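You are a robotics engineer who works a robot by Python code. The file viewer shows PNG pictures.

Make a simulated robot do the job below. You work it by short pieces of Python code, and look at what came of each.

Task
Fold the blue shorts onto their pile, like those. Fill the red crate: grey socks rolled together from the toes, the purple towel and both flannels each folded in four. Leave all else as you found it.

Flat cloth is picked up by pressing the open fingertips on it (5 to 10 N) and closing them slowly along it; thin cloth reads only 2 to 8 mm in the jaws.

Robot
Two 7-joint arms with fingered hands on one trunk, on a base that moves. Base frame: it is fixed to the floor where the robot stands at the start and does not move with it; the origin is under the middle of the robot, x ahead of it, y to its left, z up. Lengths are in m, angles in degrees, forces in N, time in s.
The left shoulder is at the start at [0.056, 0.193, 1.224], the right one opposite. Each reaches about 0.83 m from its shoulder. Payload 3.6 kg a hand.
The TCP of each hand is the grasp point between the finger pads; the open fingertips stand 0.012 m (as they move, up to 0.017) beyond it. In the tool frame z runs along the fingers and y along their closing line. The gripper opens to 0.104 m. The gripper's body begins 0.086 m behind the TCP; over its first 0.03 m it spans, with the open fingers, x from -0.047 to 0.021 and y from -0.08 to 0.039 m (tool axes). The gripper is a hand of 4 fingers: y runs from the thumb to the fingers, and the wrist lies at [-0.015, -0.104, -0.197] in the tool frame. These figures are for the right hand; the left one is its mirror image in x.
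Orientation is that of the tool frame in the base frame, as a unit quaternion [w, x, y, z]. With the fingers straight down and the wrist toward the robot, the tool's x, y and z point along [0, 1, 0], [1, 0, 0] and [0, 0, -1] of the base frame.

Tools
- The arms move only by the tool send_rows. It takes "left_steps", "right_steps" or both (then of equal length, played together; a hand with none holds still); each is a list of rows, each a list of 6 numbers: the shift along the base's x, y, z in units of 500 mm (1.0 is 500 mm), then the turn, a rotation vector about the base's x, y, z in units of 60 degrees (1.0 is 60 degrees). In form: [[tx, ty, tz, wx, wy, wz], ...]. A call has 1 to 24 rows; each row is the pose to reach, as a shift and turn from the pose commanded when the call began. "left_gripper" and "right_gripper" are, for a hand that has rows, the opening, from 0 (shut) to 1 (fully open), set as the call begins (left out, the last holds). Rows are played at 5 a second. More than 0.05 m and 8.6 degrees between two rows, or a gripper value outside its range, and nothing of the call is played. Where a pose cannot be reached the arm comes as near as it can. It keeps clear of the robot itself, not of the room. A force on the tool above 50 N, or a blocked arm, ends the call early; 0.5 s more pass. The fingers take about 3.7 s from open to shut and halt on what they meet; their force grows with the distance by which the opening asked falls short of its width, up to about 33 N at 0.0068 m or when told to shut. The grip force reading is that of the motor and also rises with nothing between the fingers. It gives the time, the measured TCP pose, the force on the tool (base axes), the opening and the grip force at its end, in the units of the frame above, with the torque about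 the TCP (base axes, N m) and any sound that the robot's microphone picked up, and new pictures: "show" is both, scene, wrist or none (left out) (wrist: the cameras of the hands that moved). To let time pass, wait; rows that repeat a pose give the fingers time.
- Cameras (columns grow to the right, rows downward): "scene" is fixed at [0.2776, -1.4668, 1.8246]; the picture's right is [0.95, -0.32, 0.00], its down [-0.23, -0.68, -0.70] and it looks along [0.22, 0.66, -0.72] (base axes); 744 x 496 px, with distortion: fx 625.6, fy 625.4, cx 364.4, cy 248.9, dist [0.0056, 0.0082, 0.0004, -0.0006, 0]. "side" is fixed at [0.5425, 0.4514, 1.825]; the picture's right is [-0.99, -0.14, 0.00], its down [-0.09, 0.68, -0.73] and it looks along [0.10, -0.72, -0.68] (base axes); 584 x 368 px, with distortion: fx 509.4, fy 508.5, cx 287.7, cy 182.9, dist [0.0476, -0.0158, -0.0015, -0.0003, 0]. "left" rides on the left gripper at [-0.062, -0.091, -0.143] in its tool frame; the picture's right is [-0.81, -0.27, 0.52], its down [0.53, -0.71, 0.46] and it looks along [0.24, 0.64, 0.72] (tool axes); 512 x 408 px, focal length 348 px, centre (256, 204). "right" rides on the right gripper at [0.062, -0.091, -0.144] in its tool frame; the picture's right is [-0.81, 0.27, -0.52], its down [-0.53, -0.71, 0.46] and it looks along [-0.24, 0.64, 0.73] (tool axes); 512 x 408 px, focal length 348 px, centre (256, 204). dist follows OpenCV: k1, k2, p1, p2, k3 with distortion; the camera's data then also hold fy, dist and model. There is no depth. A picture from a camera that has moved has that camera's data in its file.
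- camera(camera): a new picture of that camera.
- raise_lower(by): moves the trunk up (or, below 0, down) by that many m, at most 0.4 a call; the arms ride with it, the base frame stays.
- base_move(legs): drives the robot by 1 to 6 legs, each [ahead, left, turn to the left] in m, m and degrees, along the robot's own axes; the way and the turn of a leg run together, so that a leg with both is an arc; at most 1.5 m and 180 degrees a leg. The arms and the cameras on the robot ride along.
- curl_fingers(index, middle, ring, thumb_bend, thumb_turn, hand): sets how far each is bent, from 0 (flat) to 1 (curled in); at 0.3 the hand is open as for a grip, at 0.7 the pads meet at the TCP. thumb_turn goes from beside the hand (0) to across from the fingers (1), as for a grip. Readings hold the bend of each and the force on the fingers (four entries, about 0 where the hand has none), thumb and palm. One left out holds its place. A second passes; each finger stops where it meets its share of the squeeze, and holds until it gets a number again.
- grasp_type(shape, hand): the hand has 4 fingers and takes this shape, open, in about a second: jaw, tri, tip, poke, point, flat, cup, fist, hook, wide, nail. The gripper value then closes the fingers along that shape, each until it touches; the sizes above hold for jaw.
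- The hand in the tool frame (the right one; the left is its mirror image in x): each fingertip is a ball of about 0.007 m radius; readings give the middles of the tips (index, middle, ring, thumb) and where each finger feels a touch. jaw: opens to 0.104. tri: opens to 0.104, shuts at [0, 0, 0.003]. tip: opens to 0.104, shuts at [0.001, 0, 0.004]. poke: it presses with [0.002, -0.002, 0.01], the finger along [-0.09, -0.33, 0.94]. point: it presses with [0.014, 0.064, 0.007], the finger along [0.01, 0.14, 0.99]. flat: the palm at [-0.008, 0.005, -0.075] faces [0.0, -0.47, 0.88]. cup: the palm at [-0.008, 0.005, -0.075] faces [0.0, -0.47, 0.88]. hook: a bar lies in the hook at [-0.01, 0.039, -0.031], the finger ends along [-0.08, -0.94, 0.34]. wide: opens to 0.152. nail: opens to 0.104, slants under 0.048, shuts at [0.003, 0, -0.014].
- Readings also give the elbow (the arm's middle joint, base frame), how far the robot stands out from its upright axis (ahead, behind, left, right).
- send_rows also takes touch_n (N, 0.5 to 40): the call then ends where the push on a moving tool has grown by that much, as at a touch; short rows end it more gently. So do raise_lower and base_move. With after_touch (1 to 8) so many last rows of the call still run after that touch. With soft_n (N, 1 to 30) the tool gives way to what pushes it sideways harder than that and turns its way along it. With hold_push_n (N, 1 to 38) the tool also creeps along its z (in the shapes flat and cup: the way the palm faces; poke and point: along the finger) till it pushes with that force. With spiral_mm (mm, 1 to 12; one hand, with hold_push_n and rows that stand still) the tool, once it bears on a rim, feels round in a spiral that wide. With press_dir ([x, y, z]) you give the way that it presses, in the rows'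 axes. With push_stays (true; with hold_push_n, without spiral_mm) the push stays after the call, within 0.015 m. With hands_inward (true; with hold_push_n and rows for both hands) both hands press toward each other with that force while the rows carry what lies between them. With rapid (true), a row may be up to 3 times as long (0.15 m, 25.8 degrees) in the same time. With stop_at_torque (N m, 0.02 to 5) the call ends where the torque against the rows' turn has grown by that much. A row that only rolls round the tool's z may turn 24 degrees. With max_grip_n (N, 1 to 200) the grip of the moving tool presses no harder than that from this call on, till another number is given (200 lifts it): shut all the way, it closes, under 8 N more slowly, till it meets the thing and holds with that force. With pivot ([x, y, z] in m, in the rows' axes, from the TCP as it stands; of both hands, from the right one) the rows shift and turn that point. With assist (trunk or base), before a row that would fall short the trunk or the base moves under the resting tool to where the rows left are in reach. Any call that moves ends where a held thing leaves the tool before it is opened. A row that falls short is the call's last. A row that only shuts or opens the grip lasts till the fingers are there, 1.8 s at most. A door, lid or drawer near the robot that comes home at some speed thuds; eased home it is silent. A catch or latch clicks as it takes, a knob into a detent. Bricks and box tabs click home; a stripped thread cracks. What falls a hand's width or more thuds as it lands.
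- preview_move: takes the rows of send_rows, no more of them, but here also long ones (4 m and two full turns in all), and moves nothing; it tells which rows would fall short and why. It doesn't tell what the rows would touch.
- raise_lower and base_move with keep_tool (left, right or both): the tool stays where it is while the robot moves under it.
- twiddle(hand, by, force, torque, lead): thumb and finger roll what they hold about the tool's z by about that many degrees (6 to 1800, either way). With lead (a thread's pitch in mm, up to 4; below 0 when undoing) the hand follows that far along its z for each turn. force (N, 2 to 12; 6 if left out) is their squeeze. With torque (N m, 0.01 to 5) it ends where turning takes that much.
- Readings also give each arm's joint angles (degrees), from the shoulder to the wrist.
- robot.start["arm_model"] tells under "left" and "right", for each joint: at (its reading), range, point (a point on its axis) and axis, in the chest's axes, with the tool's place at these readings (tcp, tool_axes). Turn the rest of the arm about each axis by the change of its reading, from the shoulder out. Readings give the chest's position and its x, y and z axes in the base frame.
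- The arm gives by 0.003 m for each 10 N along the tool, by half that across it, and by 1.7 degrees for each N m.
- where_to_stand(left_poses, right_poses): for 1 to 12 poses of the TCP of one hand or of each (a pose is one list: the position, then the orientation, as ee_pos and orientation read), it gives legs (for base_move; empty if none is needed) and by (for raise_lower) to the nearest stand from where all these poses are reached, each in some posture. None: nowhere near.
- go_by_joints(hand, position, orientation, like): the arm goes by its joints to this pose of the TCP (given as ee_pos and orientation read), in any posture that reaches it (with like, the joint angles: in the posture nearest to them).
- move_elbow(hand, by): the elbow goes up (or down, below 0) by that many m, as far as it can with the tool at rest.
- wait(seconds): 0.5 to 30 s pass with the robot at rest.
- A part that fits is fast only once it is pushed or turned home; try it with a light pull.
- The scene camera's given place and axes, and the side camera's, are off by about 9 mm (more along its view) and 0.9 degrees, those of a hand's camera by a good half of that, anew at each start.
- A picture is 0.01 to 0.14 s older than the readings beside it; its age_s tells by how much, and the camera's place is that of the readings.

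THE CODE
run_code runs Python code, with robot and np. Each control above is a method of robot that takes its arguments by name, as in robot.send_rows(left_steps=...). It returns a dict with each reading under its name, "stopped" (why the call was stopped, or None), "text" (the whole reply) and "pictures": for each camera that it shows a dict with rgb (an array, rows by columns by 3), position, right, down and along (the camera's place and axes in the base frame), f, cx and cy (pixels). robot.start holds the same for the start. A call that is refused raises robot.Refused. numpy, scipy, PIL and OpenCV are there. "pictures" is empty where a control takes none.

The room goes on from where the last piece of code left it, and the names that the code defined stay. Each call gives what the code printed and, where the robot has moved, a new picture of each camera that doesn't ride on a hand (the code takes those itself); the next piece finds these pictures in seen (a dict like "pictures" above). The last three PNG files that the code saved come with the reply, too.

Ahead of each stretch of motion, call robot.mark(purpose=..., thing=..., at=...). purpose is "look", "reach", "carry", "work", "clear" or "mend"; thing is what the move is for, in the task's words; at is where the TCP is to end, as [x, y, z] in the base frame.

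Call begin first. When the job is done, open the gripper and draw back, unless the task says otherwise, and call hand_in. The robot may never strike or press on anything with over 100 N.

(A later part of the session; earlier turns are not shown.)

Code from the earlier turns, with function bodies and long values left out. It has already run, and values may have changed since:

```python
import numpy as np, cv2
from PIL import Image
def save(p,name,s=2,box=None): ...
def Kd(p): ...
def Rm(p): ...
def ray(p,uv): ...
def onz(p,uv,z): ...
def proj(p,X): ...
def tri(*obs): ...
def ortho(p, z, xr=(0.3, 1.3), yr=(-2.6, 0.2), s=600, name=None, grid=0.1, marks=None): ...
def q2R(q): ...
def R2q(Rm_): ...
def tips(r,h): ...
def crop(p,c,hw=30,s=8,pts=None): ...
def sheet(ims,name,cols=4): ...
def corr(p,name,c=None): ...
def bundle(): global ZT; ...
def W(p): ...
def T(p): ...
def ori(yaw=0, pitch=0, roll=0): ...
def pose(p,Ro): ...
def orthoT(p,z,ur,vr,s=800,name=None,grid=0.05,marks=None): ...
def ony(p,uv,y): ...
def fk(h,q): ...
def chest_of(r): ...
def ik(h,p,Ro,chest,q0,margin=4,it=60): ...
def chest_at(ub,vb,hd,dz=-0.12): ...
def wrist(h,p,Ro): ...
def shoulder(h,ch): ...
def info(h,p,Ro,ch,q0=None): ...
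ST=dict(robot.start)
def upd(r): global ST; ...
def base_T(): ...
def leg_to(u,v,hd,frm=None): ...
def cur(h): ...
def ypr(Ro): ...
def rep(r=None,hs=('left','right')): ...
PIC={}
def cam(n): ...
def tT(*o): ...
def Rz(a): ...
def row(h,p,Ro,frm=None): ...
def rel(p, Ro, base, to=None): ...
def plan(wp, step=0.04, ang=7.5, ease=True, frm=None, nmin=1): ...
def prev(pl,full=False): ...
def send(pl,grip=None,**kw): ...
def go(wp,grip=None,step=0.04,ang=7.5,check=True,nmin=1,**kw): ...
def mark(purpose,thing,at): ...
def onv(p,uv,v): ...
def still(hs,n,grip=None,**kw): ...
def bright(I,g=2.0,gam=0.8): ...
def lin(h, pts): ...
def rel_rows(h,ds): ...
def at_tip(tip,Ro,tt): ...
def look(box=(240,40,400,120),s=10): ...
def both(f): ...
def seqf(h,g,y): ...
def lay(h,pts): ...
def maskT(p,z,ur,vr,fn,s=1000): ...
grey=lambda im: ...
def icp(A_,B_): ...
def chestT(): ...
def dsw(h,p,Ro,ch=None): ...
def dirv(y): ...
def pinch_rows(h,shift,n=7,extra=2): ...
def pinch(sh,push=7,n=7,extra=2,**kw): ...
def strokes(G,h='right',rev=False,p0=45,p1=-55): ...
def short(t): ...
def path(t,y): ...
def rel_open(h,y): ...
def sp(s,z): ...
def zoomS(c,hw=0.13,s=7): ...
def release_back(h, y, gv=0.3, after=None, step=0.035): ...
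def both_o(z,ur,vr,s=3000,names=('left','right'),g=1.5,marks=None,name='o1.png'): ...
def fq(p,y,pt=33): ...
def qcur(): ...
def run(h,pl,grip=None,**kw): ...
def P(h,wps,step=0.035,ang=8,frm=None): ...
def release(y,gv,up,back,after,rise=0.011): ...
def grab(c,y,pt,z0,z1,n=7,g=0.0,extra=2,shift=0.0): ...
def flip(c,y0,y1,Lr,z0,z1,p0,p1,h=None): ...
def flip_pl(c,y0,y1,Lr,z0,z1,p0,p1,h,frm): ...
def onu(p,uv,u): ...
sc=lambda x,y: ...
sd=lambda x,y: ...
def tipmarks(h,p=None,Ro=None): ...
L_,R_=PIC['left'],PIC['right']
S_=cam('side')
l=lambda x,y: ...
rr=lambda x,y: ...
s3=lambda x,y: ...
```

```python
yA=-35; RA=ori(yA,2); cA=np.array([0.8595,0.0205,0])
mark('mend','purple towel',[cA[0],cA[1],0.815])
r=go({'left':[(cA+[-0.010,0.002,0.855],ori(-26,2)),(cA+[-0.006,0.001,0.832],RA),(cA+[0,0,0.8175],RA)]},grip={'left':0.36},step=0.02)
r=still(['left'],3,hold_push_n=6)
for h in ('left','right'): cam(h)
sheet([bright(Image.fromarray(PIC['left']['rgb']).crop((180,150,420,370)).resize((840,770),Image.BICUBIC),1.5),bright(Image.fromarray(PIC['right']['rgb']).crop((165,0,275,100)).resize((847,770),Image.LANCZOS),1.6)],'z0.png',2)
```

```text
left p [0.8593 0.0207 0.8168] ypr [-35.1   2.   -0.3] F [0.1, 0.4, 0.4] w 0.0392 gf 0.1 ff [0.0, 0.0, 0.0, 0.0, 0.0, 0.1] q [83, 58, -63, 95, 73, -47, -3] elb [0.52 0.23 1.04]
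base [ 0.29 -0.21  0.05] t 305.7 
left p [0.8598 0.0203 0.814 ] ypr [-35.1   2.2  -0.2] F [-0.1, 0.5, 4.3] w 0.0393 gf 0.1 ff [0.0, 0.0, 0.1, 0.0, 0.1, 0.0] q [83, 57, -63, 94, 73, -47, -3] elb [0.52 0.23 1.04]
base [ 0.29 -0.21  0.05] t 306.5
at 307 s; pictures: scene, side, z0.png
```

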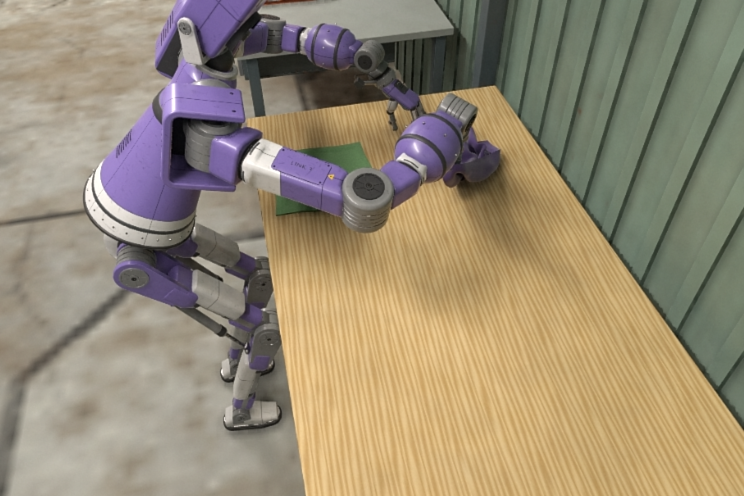

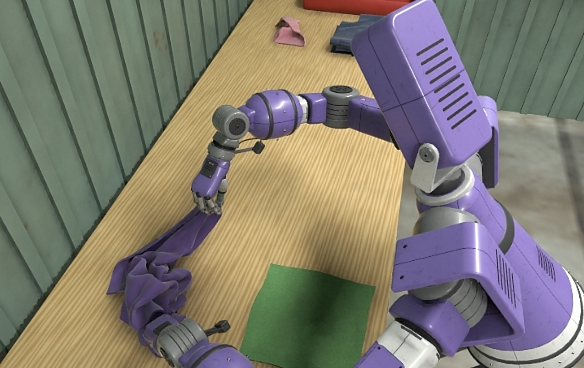

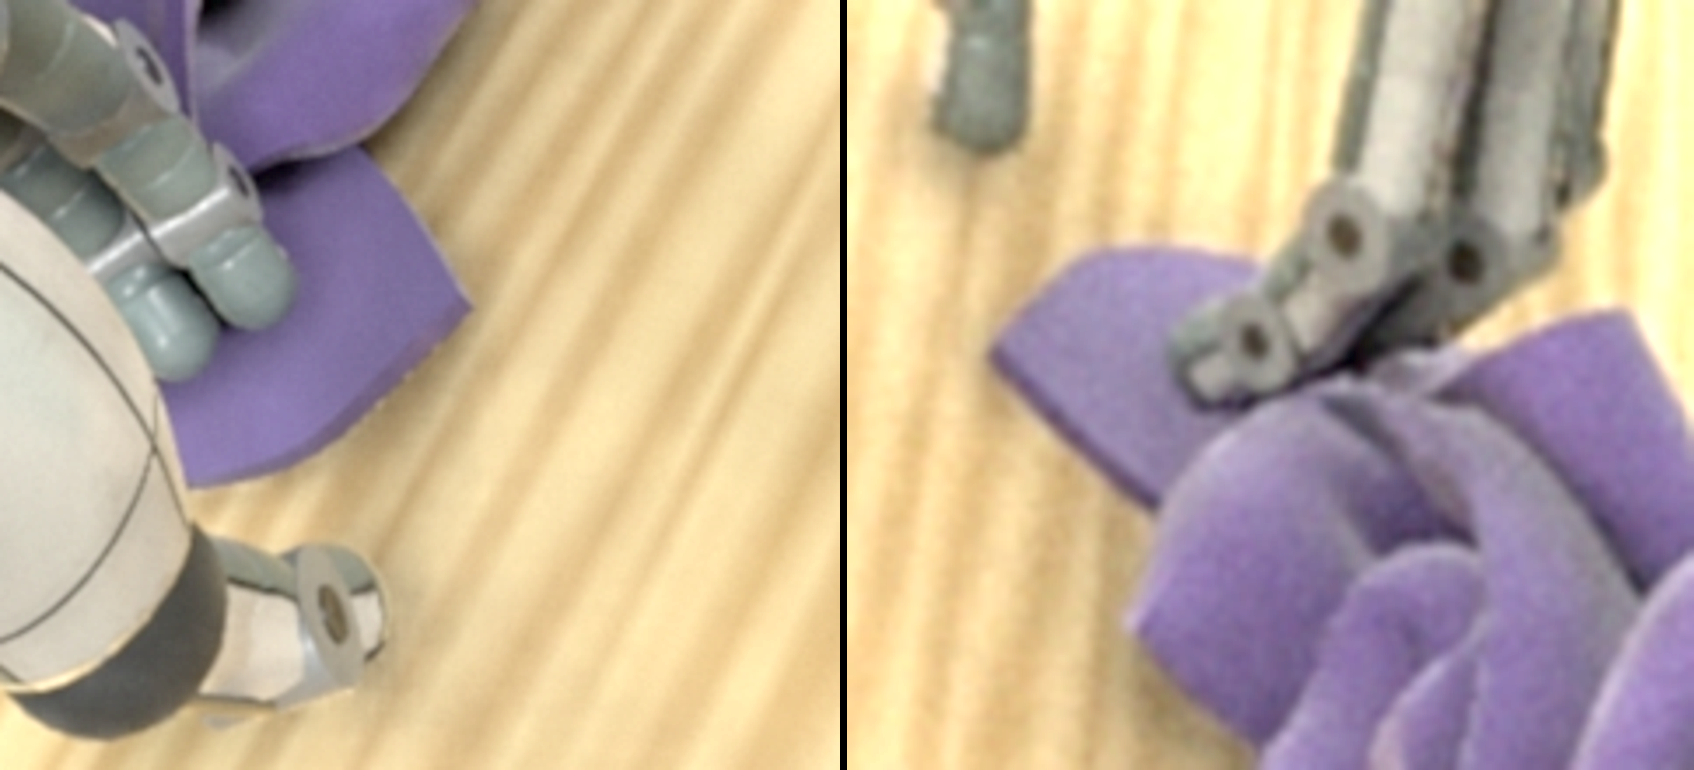

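```python
def shot():
    for h in ('left','right'): cam(h)
    return [bright(Image.fromarray(PIC['left']['rgb']).crop((180,150,420,370)).resize((600,550),Image.BICUBIC),1.5),bright(Image.fromarray(PIC['right']['rgb']).crop((165,0,275,100)).resize((600,550),Image.LANCZOS),1.6)]
r=upd(robot.send_rows(left_steps=pinch_rows('left',dirv(yA)*0.006,4,0),left_gripper=0.15,hold_push_n=8)); rep(r,['left'])
ims=shot()
r=upd(robot.send_rows(left_steps=pinch_rows('left',dirv(yA)*0.004,3,2),left_gripper=0.0,hold_push_n=8)); rep(r,['left'])
ims+=shot(); sheet(ims,'z.png',2); print(r['text'][:1500])
```

```text
left p [0.8648 0.0167 0.814 ] ypr [-35.1   2.3  -0.2] F [0.8, 0.3, 4.5] w 0.0177 gf 13.2 ff [0.0, 0.0, 0.0, 0.0, 0.0, 0.1] q [83, 56, -63, 93, 72, -47, -3] elb [0.53 0.23 1.04]
base [ 0.29 -0.21  0.05] t 307.8 
left p [0.8682 0.0138 0.8127] ypr [-35.1   2.3  -0.2] F [-1.0, -0.4, 7.9] w 0.0019 gf 32.9 ff [0.0, 0.0, 0.0, 0.0, 0.1, 0.0] q [83, 55, -63, 92, 72, -47, -3] elb [0.53 0.22 1.03]
base [ 0.29 -0.21  0.05] t 309.3 
time: 309.3
left_ee_pos: [0.8647, -0.0793, 0.8127]
left_orientation: [0.019, 0.911, 0.413, 0.007]
left_wrist_force: [-1.0, -0.4, 7.9]
left_mean force: [-1.26, 0.25, 7.6]
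left_torque: [-0.07, -0.03, -0.07]
left_grip_width: 0.0019
left_gripper_force: 32.9
left_shape: jaw
left_bend: [0.72, 0.71, 0.71, 0.71, 1.0]
left_finger forces: [0.0, 0.0, 0.0, 0.0, 0.1, 0.0]
left_fingertips: [[-0.0061, 0.0034, 0.0018], [0.0123, 0.0059, 0.0016], [0.0274, 0.0037, -0.0007], [0.0019, 0.0018, -0.0026]]
left_joint angles: [83.4, 55.4, -63.4, 92.4, 72.1, -47.0, -3.2]
left_elbow: [0.551, 0.165, 1.034]
right_ee_pos: [0.8328, -0.3921, 0.9178]
right_orientation: [-0.006, 0.241, 0.97, -0.026]
right_wrist_force: [-0.6, 0.2, 0.2]
right_mean force: [-0.71, 0.26, 0.05]
right_torque: [-0.04, -0.07, -0.03]
right_grip_width: 0.0
right_gripper_force: 32.9
right_shape: jaw
right_bend: [0.71, 0.7, 0.72, 0.72, 1.0]
right_finger forces: [0.0, 0.0, 0.0, 0.1, 0.0, 0.0]
right_fingertips: [[0.0062, 0.0004, 0.0031], [-0.011, 0.0043, 0.0056], [-0.0285, -0.0005, 0.0015], [0.0005, -0.0066, 0.0028]]
right_joint angles: [104.9, 37.0, -70.2, 83.8, 91.1, -68.1, -26.2]
right_elbow: [0.559, -0.634, 1.082]
left joints allow a turn about the tool's z of: [90.0, -190.0]
trunk travel left (down, up): [-0.376, 0.16]
robot x, y, heading: [0.2661, -0.2402, -6.1]
stands out: [0.64, 0.27, 0.51, 0.43]
chest position: [0.3213, -0.2482, 1.1522]
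chest axes: [[0.8612, -0.0902, -0.5001], [0.1043, 0.9945, 0.0003], [0.4974, -0.0524, 0.8659]]
at 309 s; pictures: scene, side, z.png
```

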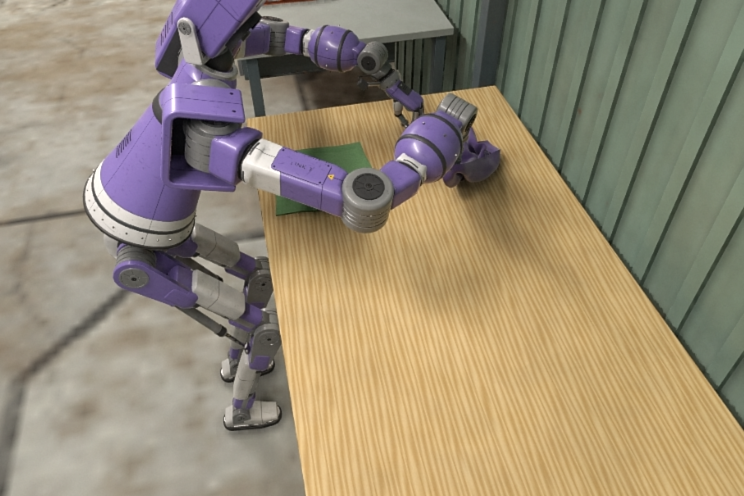

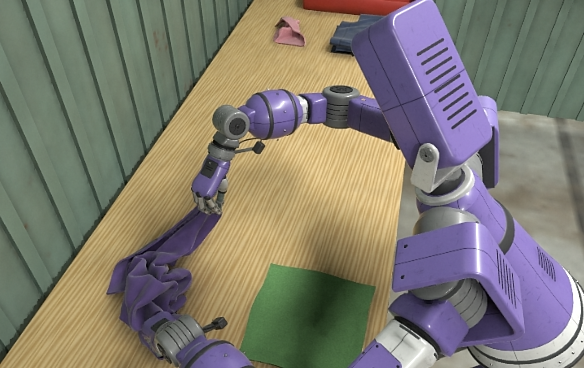

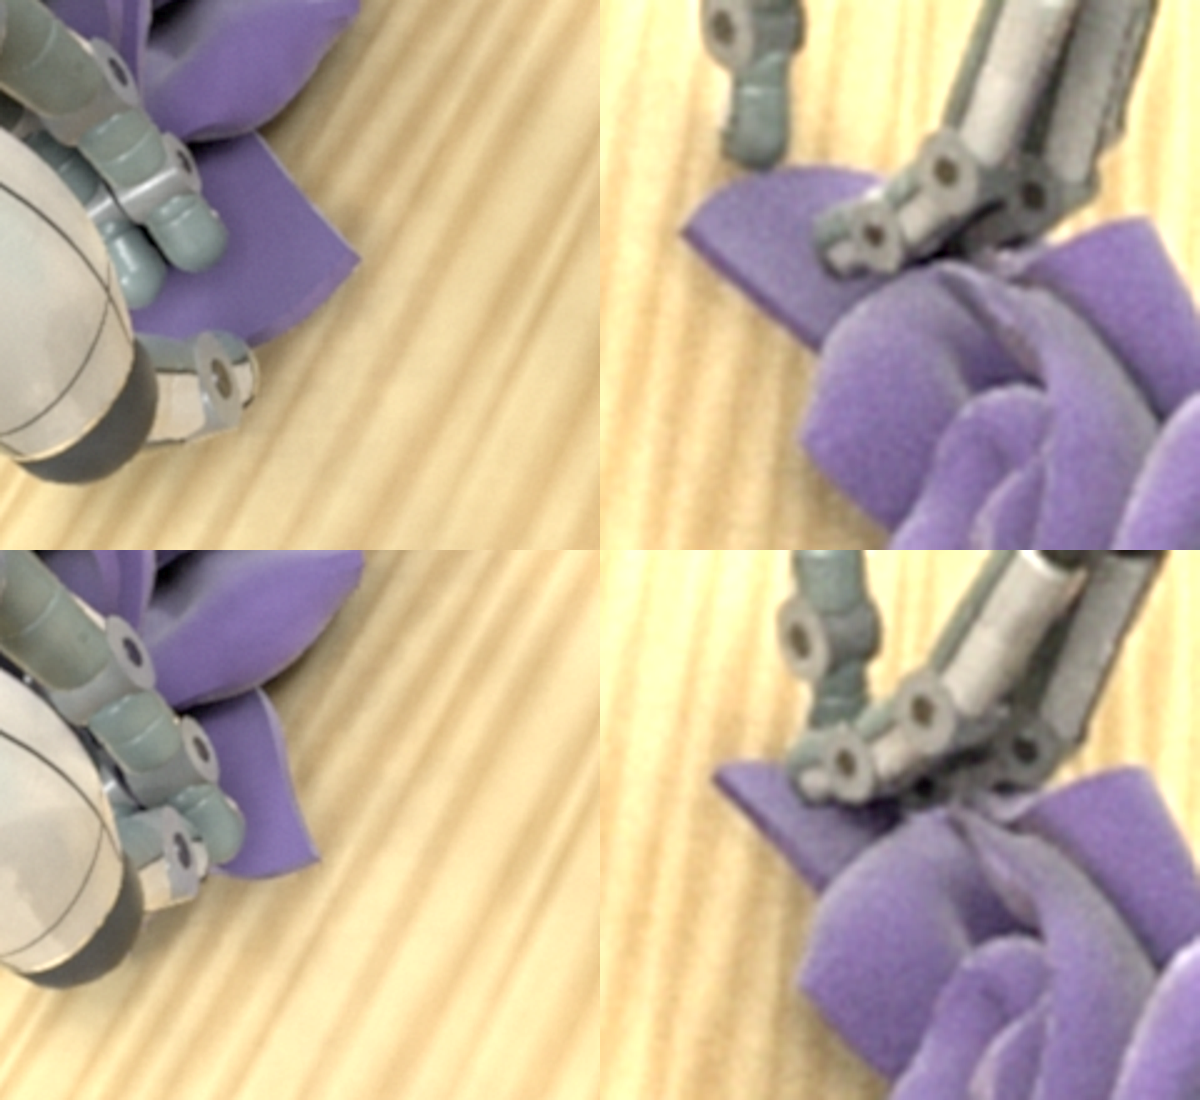

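```python
p,Ro=cur('left')
r=go({'left':[(p+[-0.003,0.001,0.03],Ro)]},step=0.01)
sheet(shot(),'z.png',2); print(ST['left_fingertips'],ST['left_bend'])
```

```text
STOPPED: stopped in row 5 (left hand): the held thing left the tool; the commanded pose is now the measured one
left p [0.8647 0.0149 0.8352] ypr [-35.1   2.   -0.3] F [-0.3, 0.2, 0.2] w 0.0002 gf 33.1 ff [0.1, 0.0, 0.0, 0.0, 0.1, 0.0] q [85, 57, -62, 95, 73, -50, -2] elb [0.53 0.23 1.04]
base [ 0.29 -0.21  0.05] t 310.5 
[[-0.0062, 0.0023, 0.0024], [0.0111, 0.0061, 0.0028], [0.0269, 0.0022, 0.0], [0.0021, 0.0035, -0.0019]] [0.72, 0.71, 0.71, 0.75, 1.0]
at 311 s; pictures: scene, side, z.png
```

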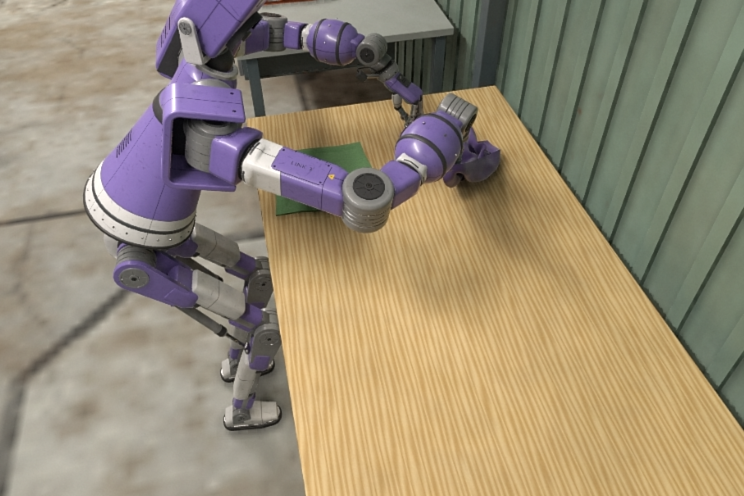

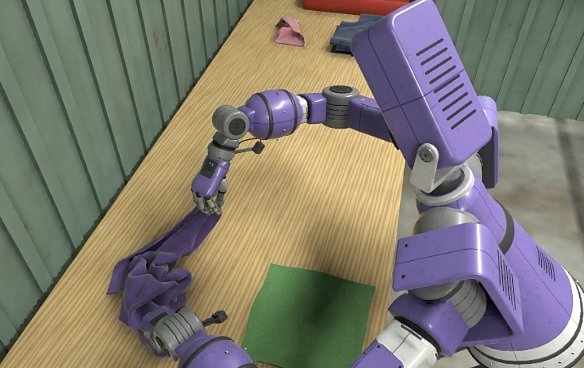

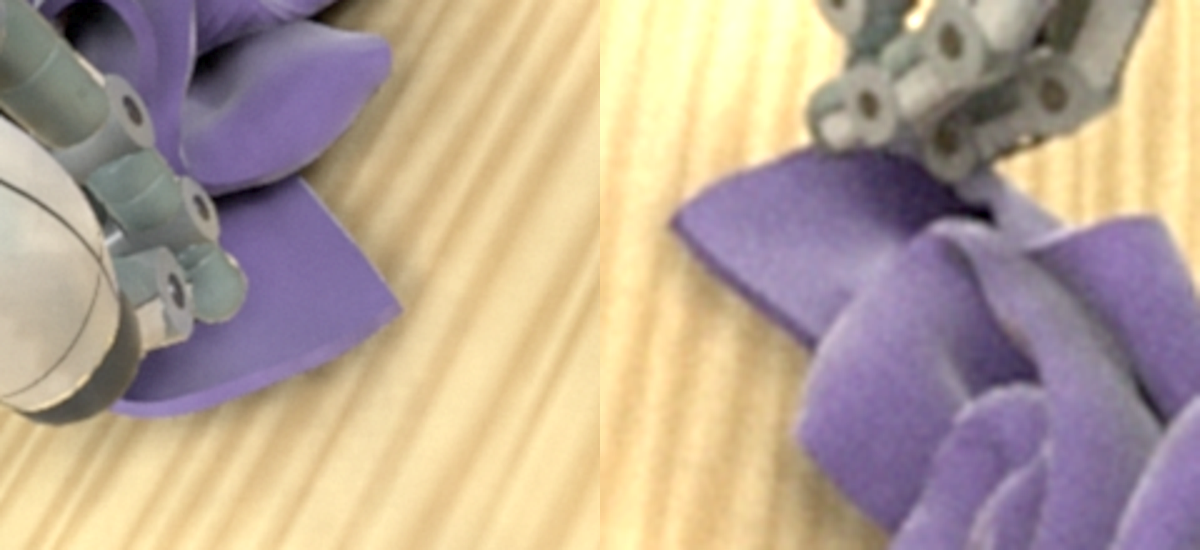

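```python
yA=8; Rd=ori(yA,-6); d=dirv(yA)
tipF=np.array([0.872,0.004,0.812])
pD=at_tip(tipF,Rd,[0,0.036,0.004])[0]; print(pD)
mark('mend','purple towel',[pD[0]-0.06,pD[1],pD[2]])
r=go({'left':[(pD+[-0.002,0.002,0.022],ori(-10,-4)),(pD+[0,0,0.0],Rd)]},grip={'left':0.56},step=0.014,nmin=9)
r=still(['left'],2,hold_push_n=5)
r=upd(robot.send_rows(left_steps=pinch_rows('left',-dirv(-3)*0.065,6,0),hold_push_n=5)); rep(r,['left'])
for h in ('left','right'): cam(h)
sheet([bright(Image.fromarray(PIC[h]['rgb']).resize((768,612),Image.BICUBIC),1.4) for h in ('left','right')],'z.png',2)
sheet([bright(orthoT(PIC[h],0.806,(0.76,0.94),(-0.09,0.09),4000,grid=0.02,marks=tipmarks('left')),1.4) for h in ('left','right')],'o1.png',2)
```

```text
[ 0.837  -0.0009  0.8197]
left p [ 0.8374 -0.0005  0.8205] ypr [ 8.1 -5.7 -0.1] F [0.0, 0.3, 0.8] w 0.0573 gf 0.0 ff [0.0, 0.1, 0.0, 0.0, 0.0, 0.1] q [84, 51, -64, 107, 41, -77, 60] elb [0.55 0.21 1.02]
base [ 0.29 -0.21  0.05] t 313.4 
left p [ 0.8372 -0.0006  0.8192] ypr [ 7.9 -5.8  0. ] F [-0.4, 0.6, 2.4] w 0.0581 gf 0.1 ff [0.0, 0.1, 0.0, 0.0, 0.1, 0.1] q [83, 51, -64, 107, 41, -76, 60] elb [0.55 0.21 1.02]
base [ 0.29 -0.21  0.05] t 314.1 
left p [0.7728 0.0025 0.819 ] ypr [ 7.9 -5.4  0. ] F [1.4, 0.6, 3.5] w 0.0581 gf 0.0 ff [0.1, 0.1, 0.0, 0.0, 0.0, 0.1] q [78, 59, -63, 122, 38, -79, 68] elb [0.51 0.23 1.03]
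base [ 0.29 -0.21  0.05] t 315.8
at 316 s; pictures: scene, side, z.png, o1.png
```

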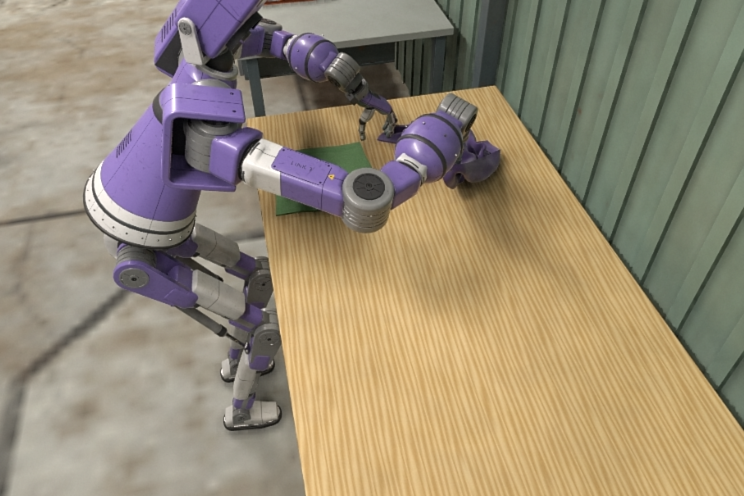

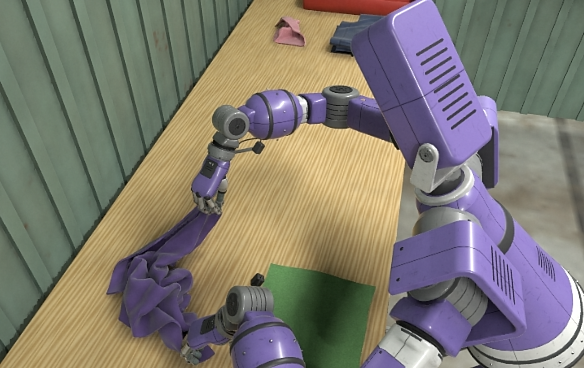

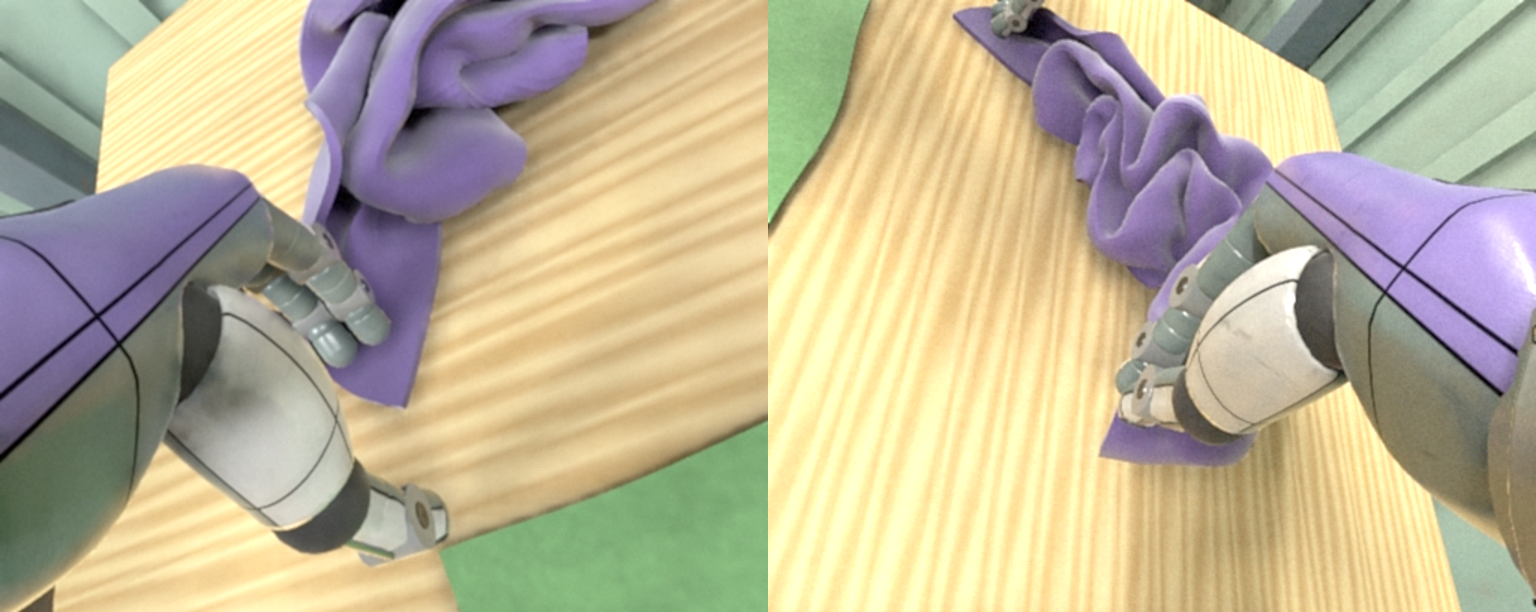

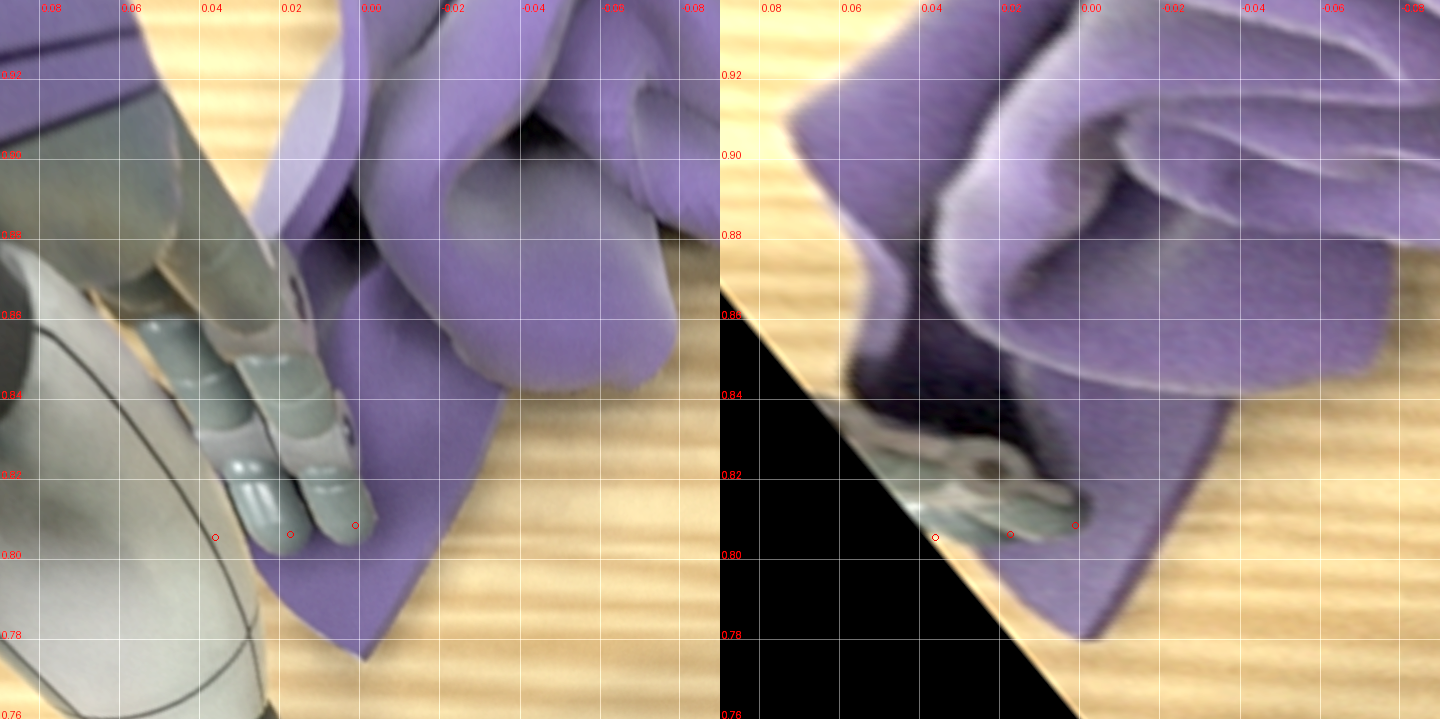

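```python
yA=-80; RA=ori(yA,0); cA=np.array([0.818,0.015,0])
mark('reach','purple towel',[cA[0],cA[1],0.815])
p,Ro=cur('left')
r=go({'left':[(p+[0.002,0,0.02],ori(3,-5)),(np.array([0.80,0.012,0.862]),ori(-45,0)),(cA+[0,0,0.852],RA)]},step=0.02,ang=8.3)
for h in ('left','right'): cam(h)
sheet([bright(Image.fromarray(PIC[h]['rgb']).resize((768,612),Image.BICUBIC),1.4) for h in ('left','right')],'z.png',2)
sheet([bright(orthoT(PIC[h],0.806,(0.76,0.94),(-0.09,0.09),4000,grid=0.02,marks=tipmarks('left')),1.4) for h in ('left','right')],'o1.png',2)
```

```text
left p [0.8164 0.0143 0.8512] ypr [-80.1  -0.5   0. ] F [-0.3, 0.3, 0.0] w 0.0576 gf 0.1 ff [0.1, 0.0, 0.0, 0.0, 0.0, 0.0] q [88, 54, -59, 86, 102, -72, -58] elb [0.54 0.22 1.05]
base [ 0.29 -0.21  0.05] t 319.7
at 320 s; pictures: scene, side, z.png, o1.png
```

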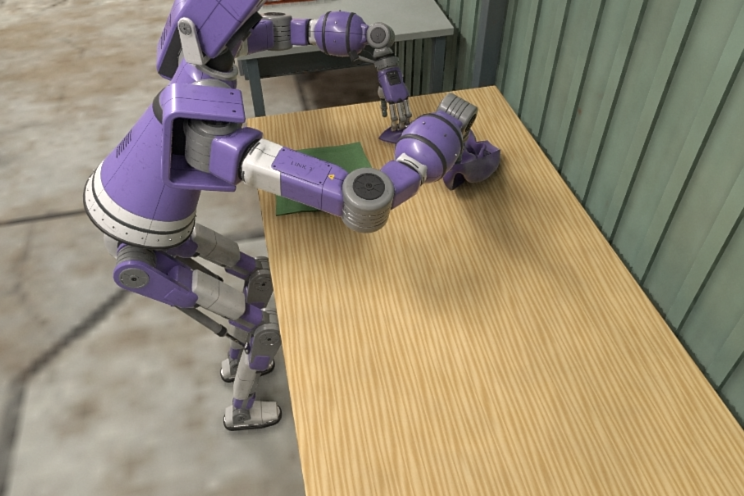

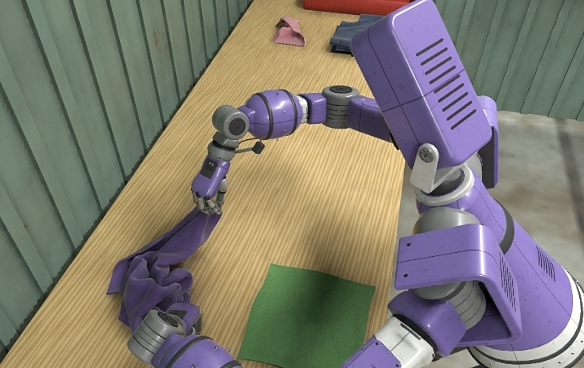

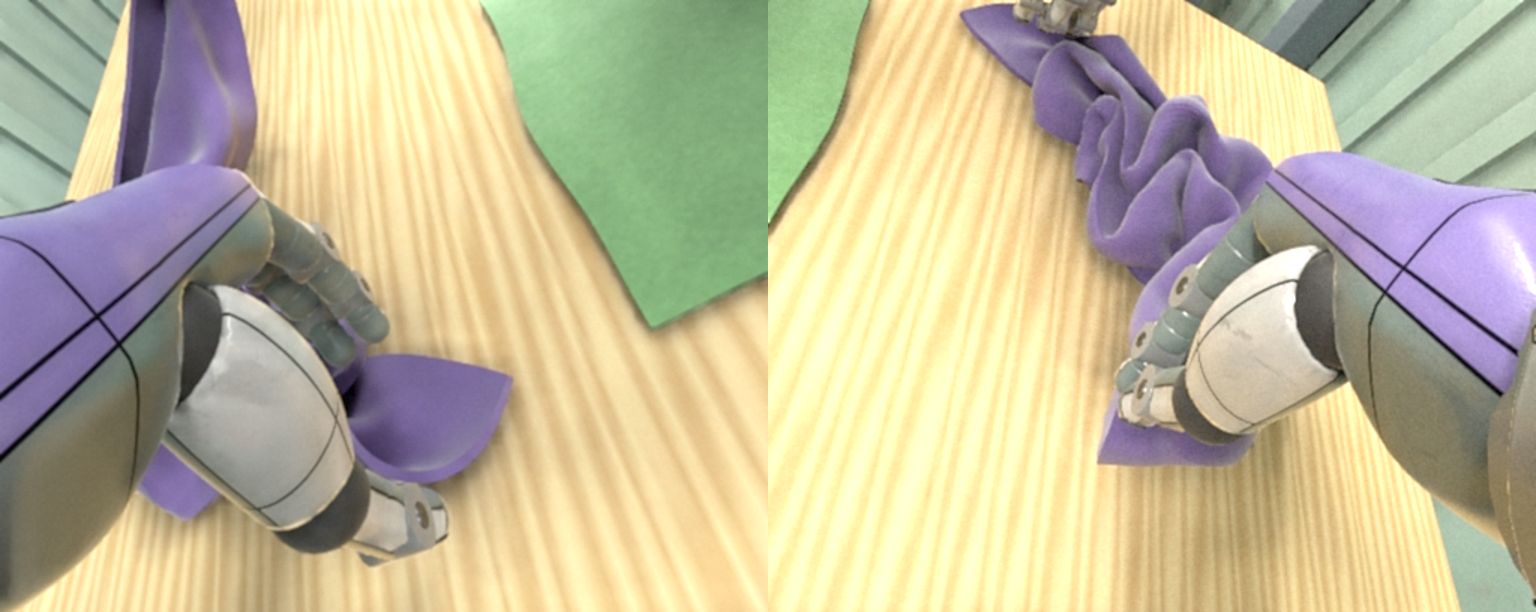

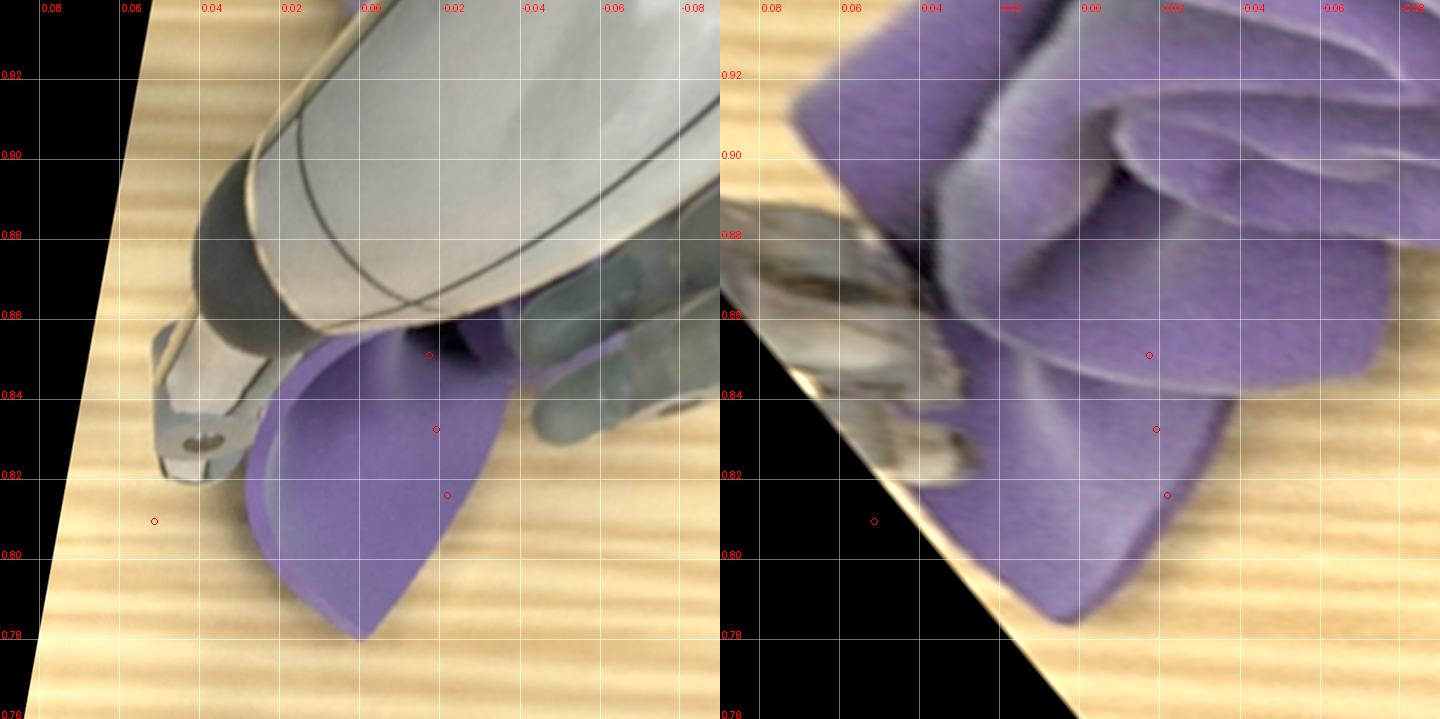

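```python
yA=-75; RA=ori(yA,0); cA=np.array([0.8125,0.0205,0])
r=go({'left':[(cA+[0,0,0.8175],RA)]},grip={'left':0.46},step=0.012)
r=still(['left'],2,hold_push_n=5)
cam('left'); ims=[bright(Image.fromarray(PIC['left']['rgb']).crop((180,150,420,370)).resize((600,550),Image.BICUBIC),1.5)]
r=pinch({'left':dirv(yA)*0.005},push=5,n=8,extra=2); print(ST['left_fingertips'])
cam('left'); ims+=[bright(Image.fromarray(PIC['left']['rgb']).crop((180,150,420,370)).resize((600,550),Image.BICUBIC),1.5)]
p,Ro=cur('left'); mark('work','purple towel',[0.82,0.05,1.15])
r=go({'left':[(p+[0.003,0.002,0.04],Ro)]},step=0.012); print(ST['left_fingertips'])
cam('left'); ims+=[bright(Image.fromarray(PIC['left']['rgb']).crop((180,150,420,370)).resize((600,550),Image.BICUBIC),1.5)]
sheet(ims,'z.png',3)
```

```text
left p [0.8133 0.021  0.8166] ypr [-74.9  -0.   -0.3] F [0.2, 0.5, 0.9] w 0.0476 gf 0.0 ff [0.0, 0.0, 0.0, 0.0, 0.1, 0.0] q [83, 55, -59, 86, 101, -65, -57] elb [0.53 0.22 1.03]
base [ 0.29 -0.21  0.05] t 320.9 
left p [0.8133 0.0206 0.8149] ypr [-74.9   0.1  -0.2] F [-0.3, 0.5, 3.1] w 0.0479 gf 0.1 ff [0.0, 0.1, 0.0, 0.0, 0.1, 0.0] q [83, 55, -59, 86, 101, -65, -57] elb [0.53 0.22 1.03]
base [ 0.29 -0.21  0.05] t 321.7 
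left p [0.8141 0.017  0.8151] ypr [-74.9  -0.2   0.1] F [-0.9, 1.5, 4.9] w 0.0 gf 32.4 ff [0.0, 0.0, 0.1, 0.0, 0.0, 0.0] q [83, 55, -59, 86, 100, -65, -56] elb [0.53 0.22 1.03]
base [ 0.29 -0.21  0.05] t 325.9 
[[-0.0064, 0.0042, 0.0038], [0.0131, 0.0008, 0.0014], [0.0278, 0.0, 0.0013], [0.0002, -0.0078, 0.0025]]
left p [0.8179 0.018  0.8536] ypr [-74.9  -0.2   0. ] F [0.5, 0.3, 0.2] w 0.0 gf 32.7 ff [0.0, 0.1, 0.0, 0.1, 0.1, 0.0] q [86, 56, -57, 88, 100, -69, -53] elb [0.54 0.22 1.05]
base [ 0.29 -0.21  0.05] t 327.3 
[[-0.0073, 0.0034, 0.0053], [0.0131, 0.0008, 0.0014], [0.0278, 0.0, 0.0013], [0.0002, -0.0078, 0.0025]]
at 328 s; pictures: scene, side, z.png
```

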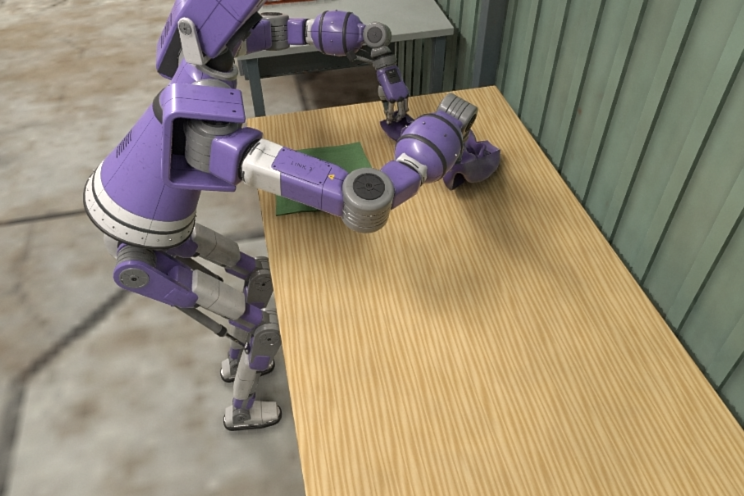

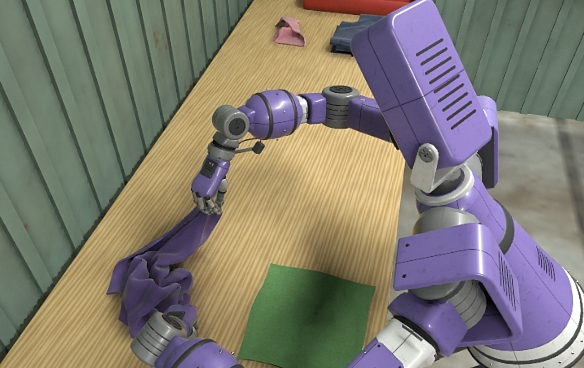

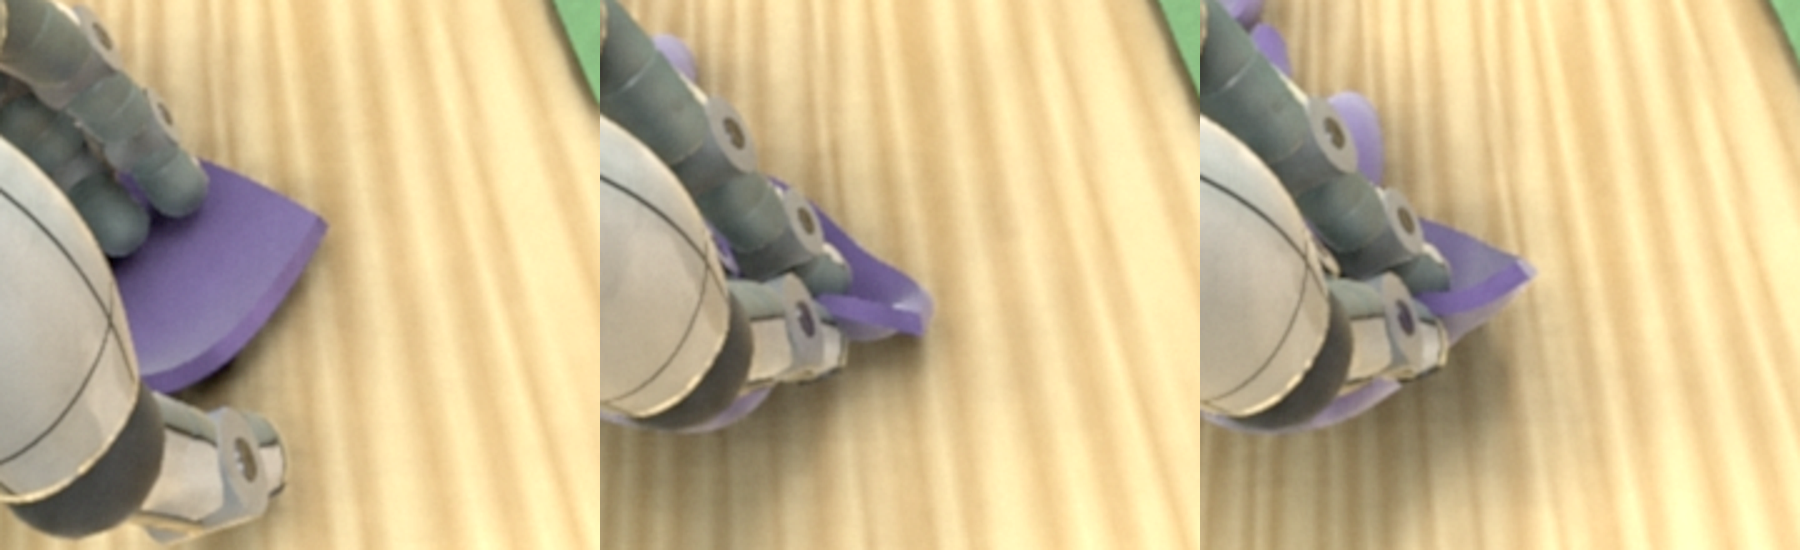

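```python
wp={'left':[(np.array([0.84,0.03,0.98]),ori(-62,12)),(np.array([0.85,0.04,1.13]),ori(-50,28))],'right':[(np.array([0.86,-0.335,1.0]),ori(60,10)),(np.array([0.85,-0.38,1.13]),ori(50,28))]}
r=go(wp,step=0.03)
for h in ('left','right'): cam(h)
sheet([bright(Image.fromarray(PIC[h]['rgb']).resize((768,612),Image.BICUBIC),1.4) for h in ('left','right')],'z.png',2)
zoomS(np.array([0.88,-0.17,0.98]),0.33)
```

```text
left p [0.8495 0.0402 1.1299] ypr [-49.8  28.   -0.1] F [0.0, 0.1, -0.7] w 0.0 gf 32.9 ff [0.1, 0.0, 0.1, 0.0, 0.0, 0.1] q [100, 68, -42, 95, 112, -60, -27] elb [0.5  0.26 1.11]
right p [ 0.8503 -0.3798  1.1304] ypr [50.2 27.9 -0.1] F [-0.9, 0.3, -0.2] w 0.0 gf 32.9 ff [0.0, 0.1, 0.0, 0.0, 0.0, 0.0] q [106, 63, -50, 104, 102, -54, -12] elb [ 0.53 -0.67  1.12]
base [ 0.29 -0.21  0.05] t 333.0
at 334 s; pictures: scene, side, z.png, zoom.png
```

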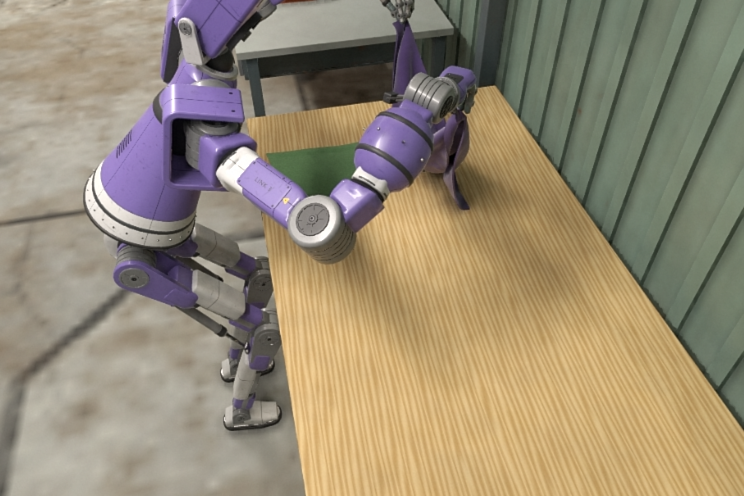

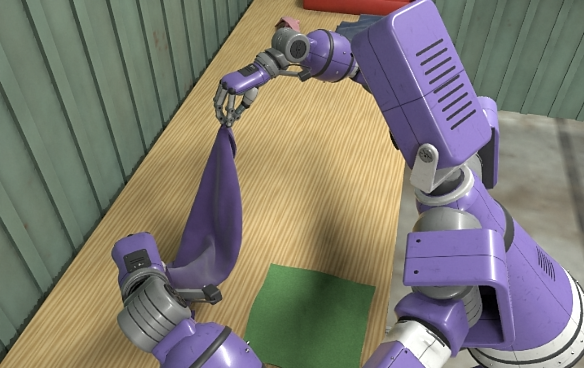

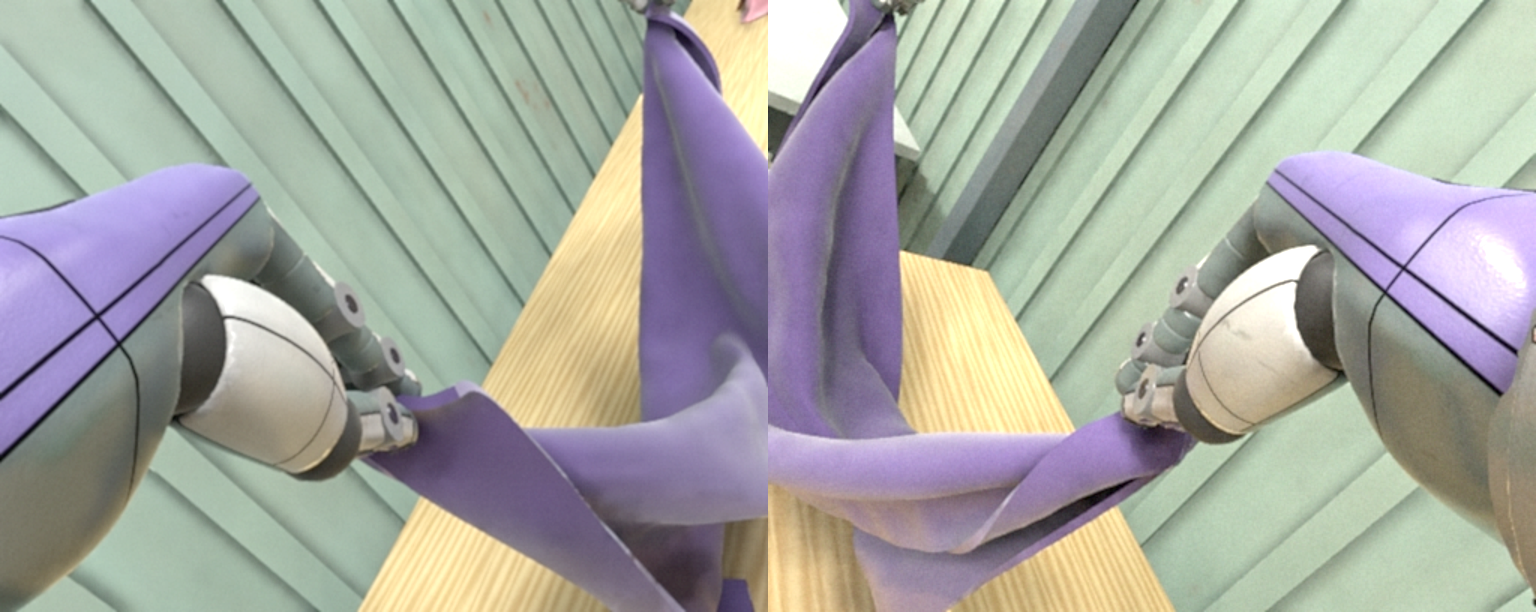

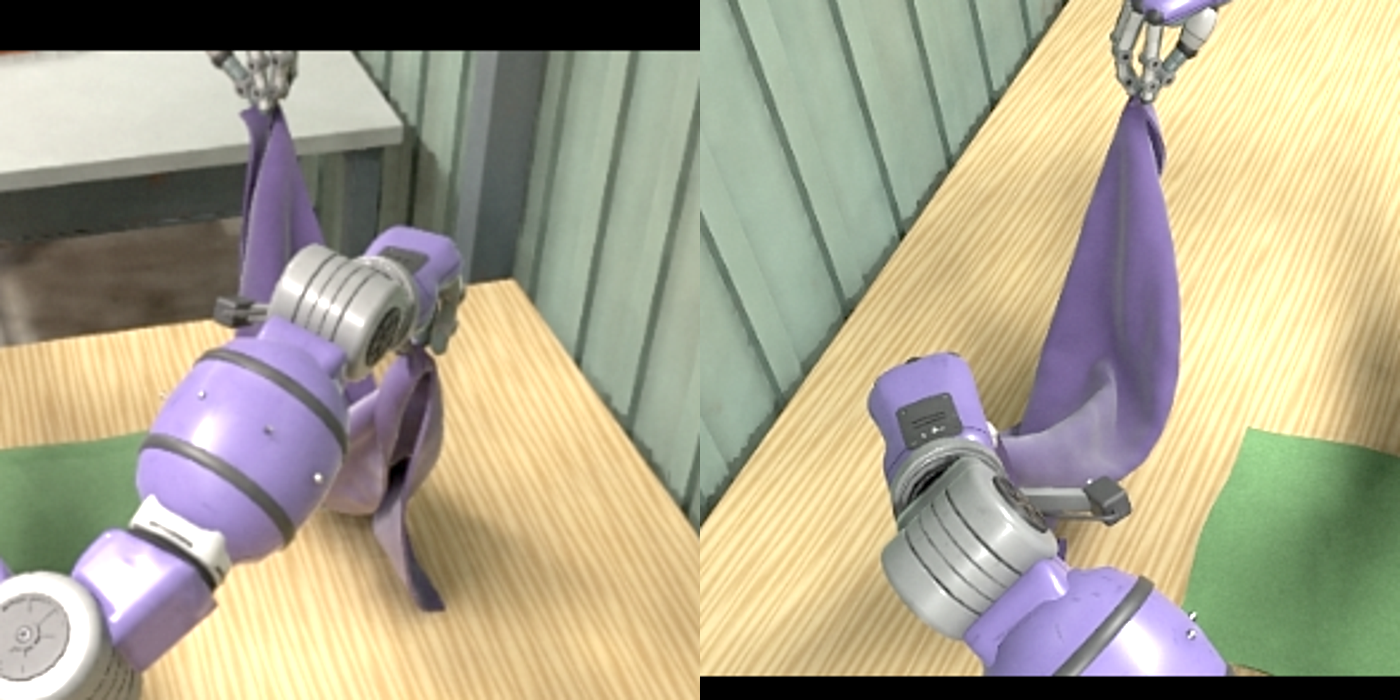

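```python
wp={'right':[(np.array([0.85,-0.33,1.32]),ori(45,42)),(np.array([0.84,-0.29,1.50]),ori(40,55))],'left':[(np.array([0.85,-0.06,1.06]),ori(-55,25)),(np.array([0.84,-0.20,0.97]),ori(-60,22))]}
pl=plan(wp,0.035,7.5); print(prev(pl)); print([dsw(h,*pl[h][-1]) for h in pl])
```

```text
every row is in reach
[np.float64(0.500330111974829), np.float64(0.4061149097110897)]
at 335 s; pictures: scene, side
```

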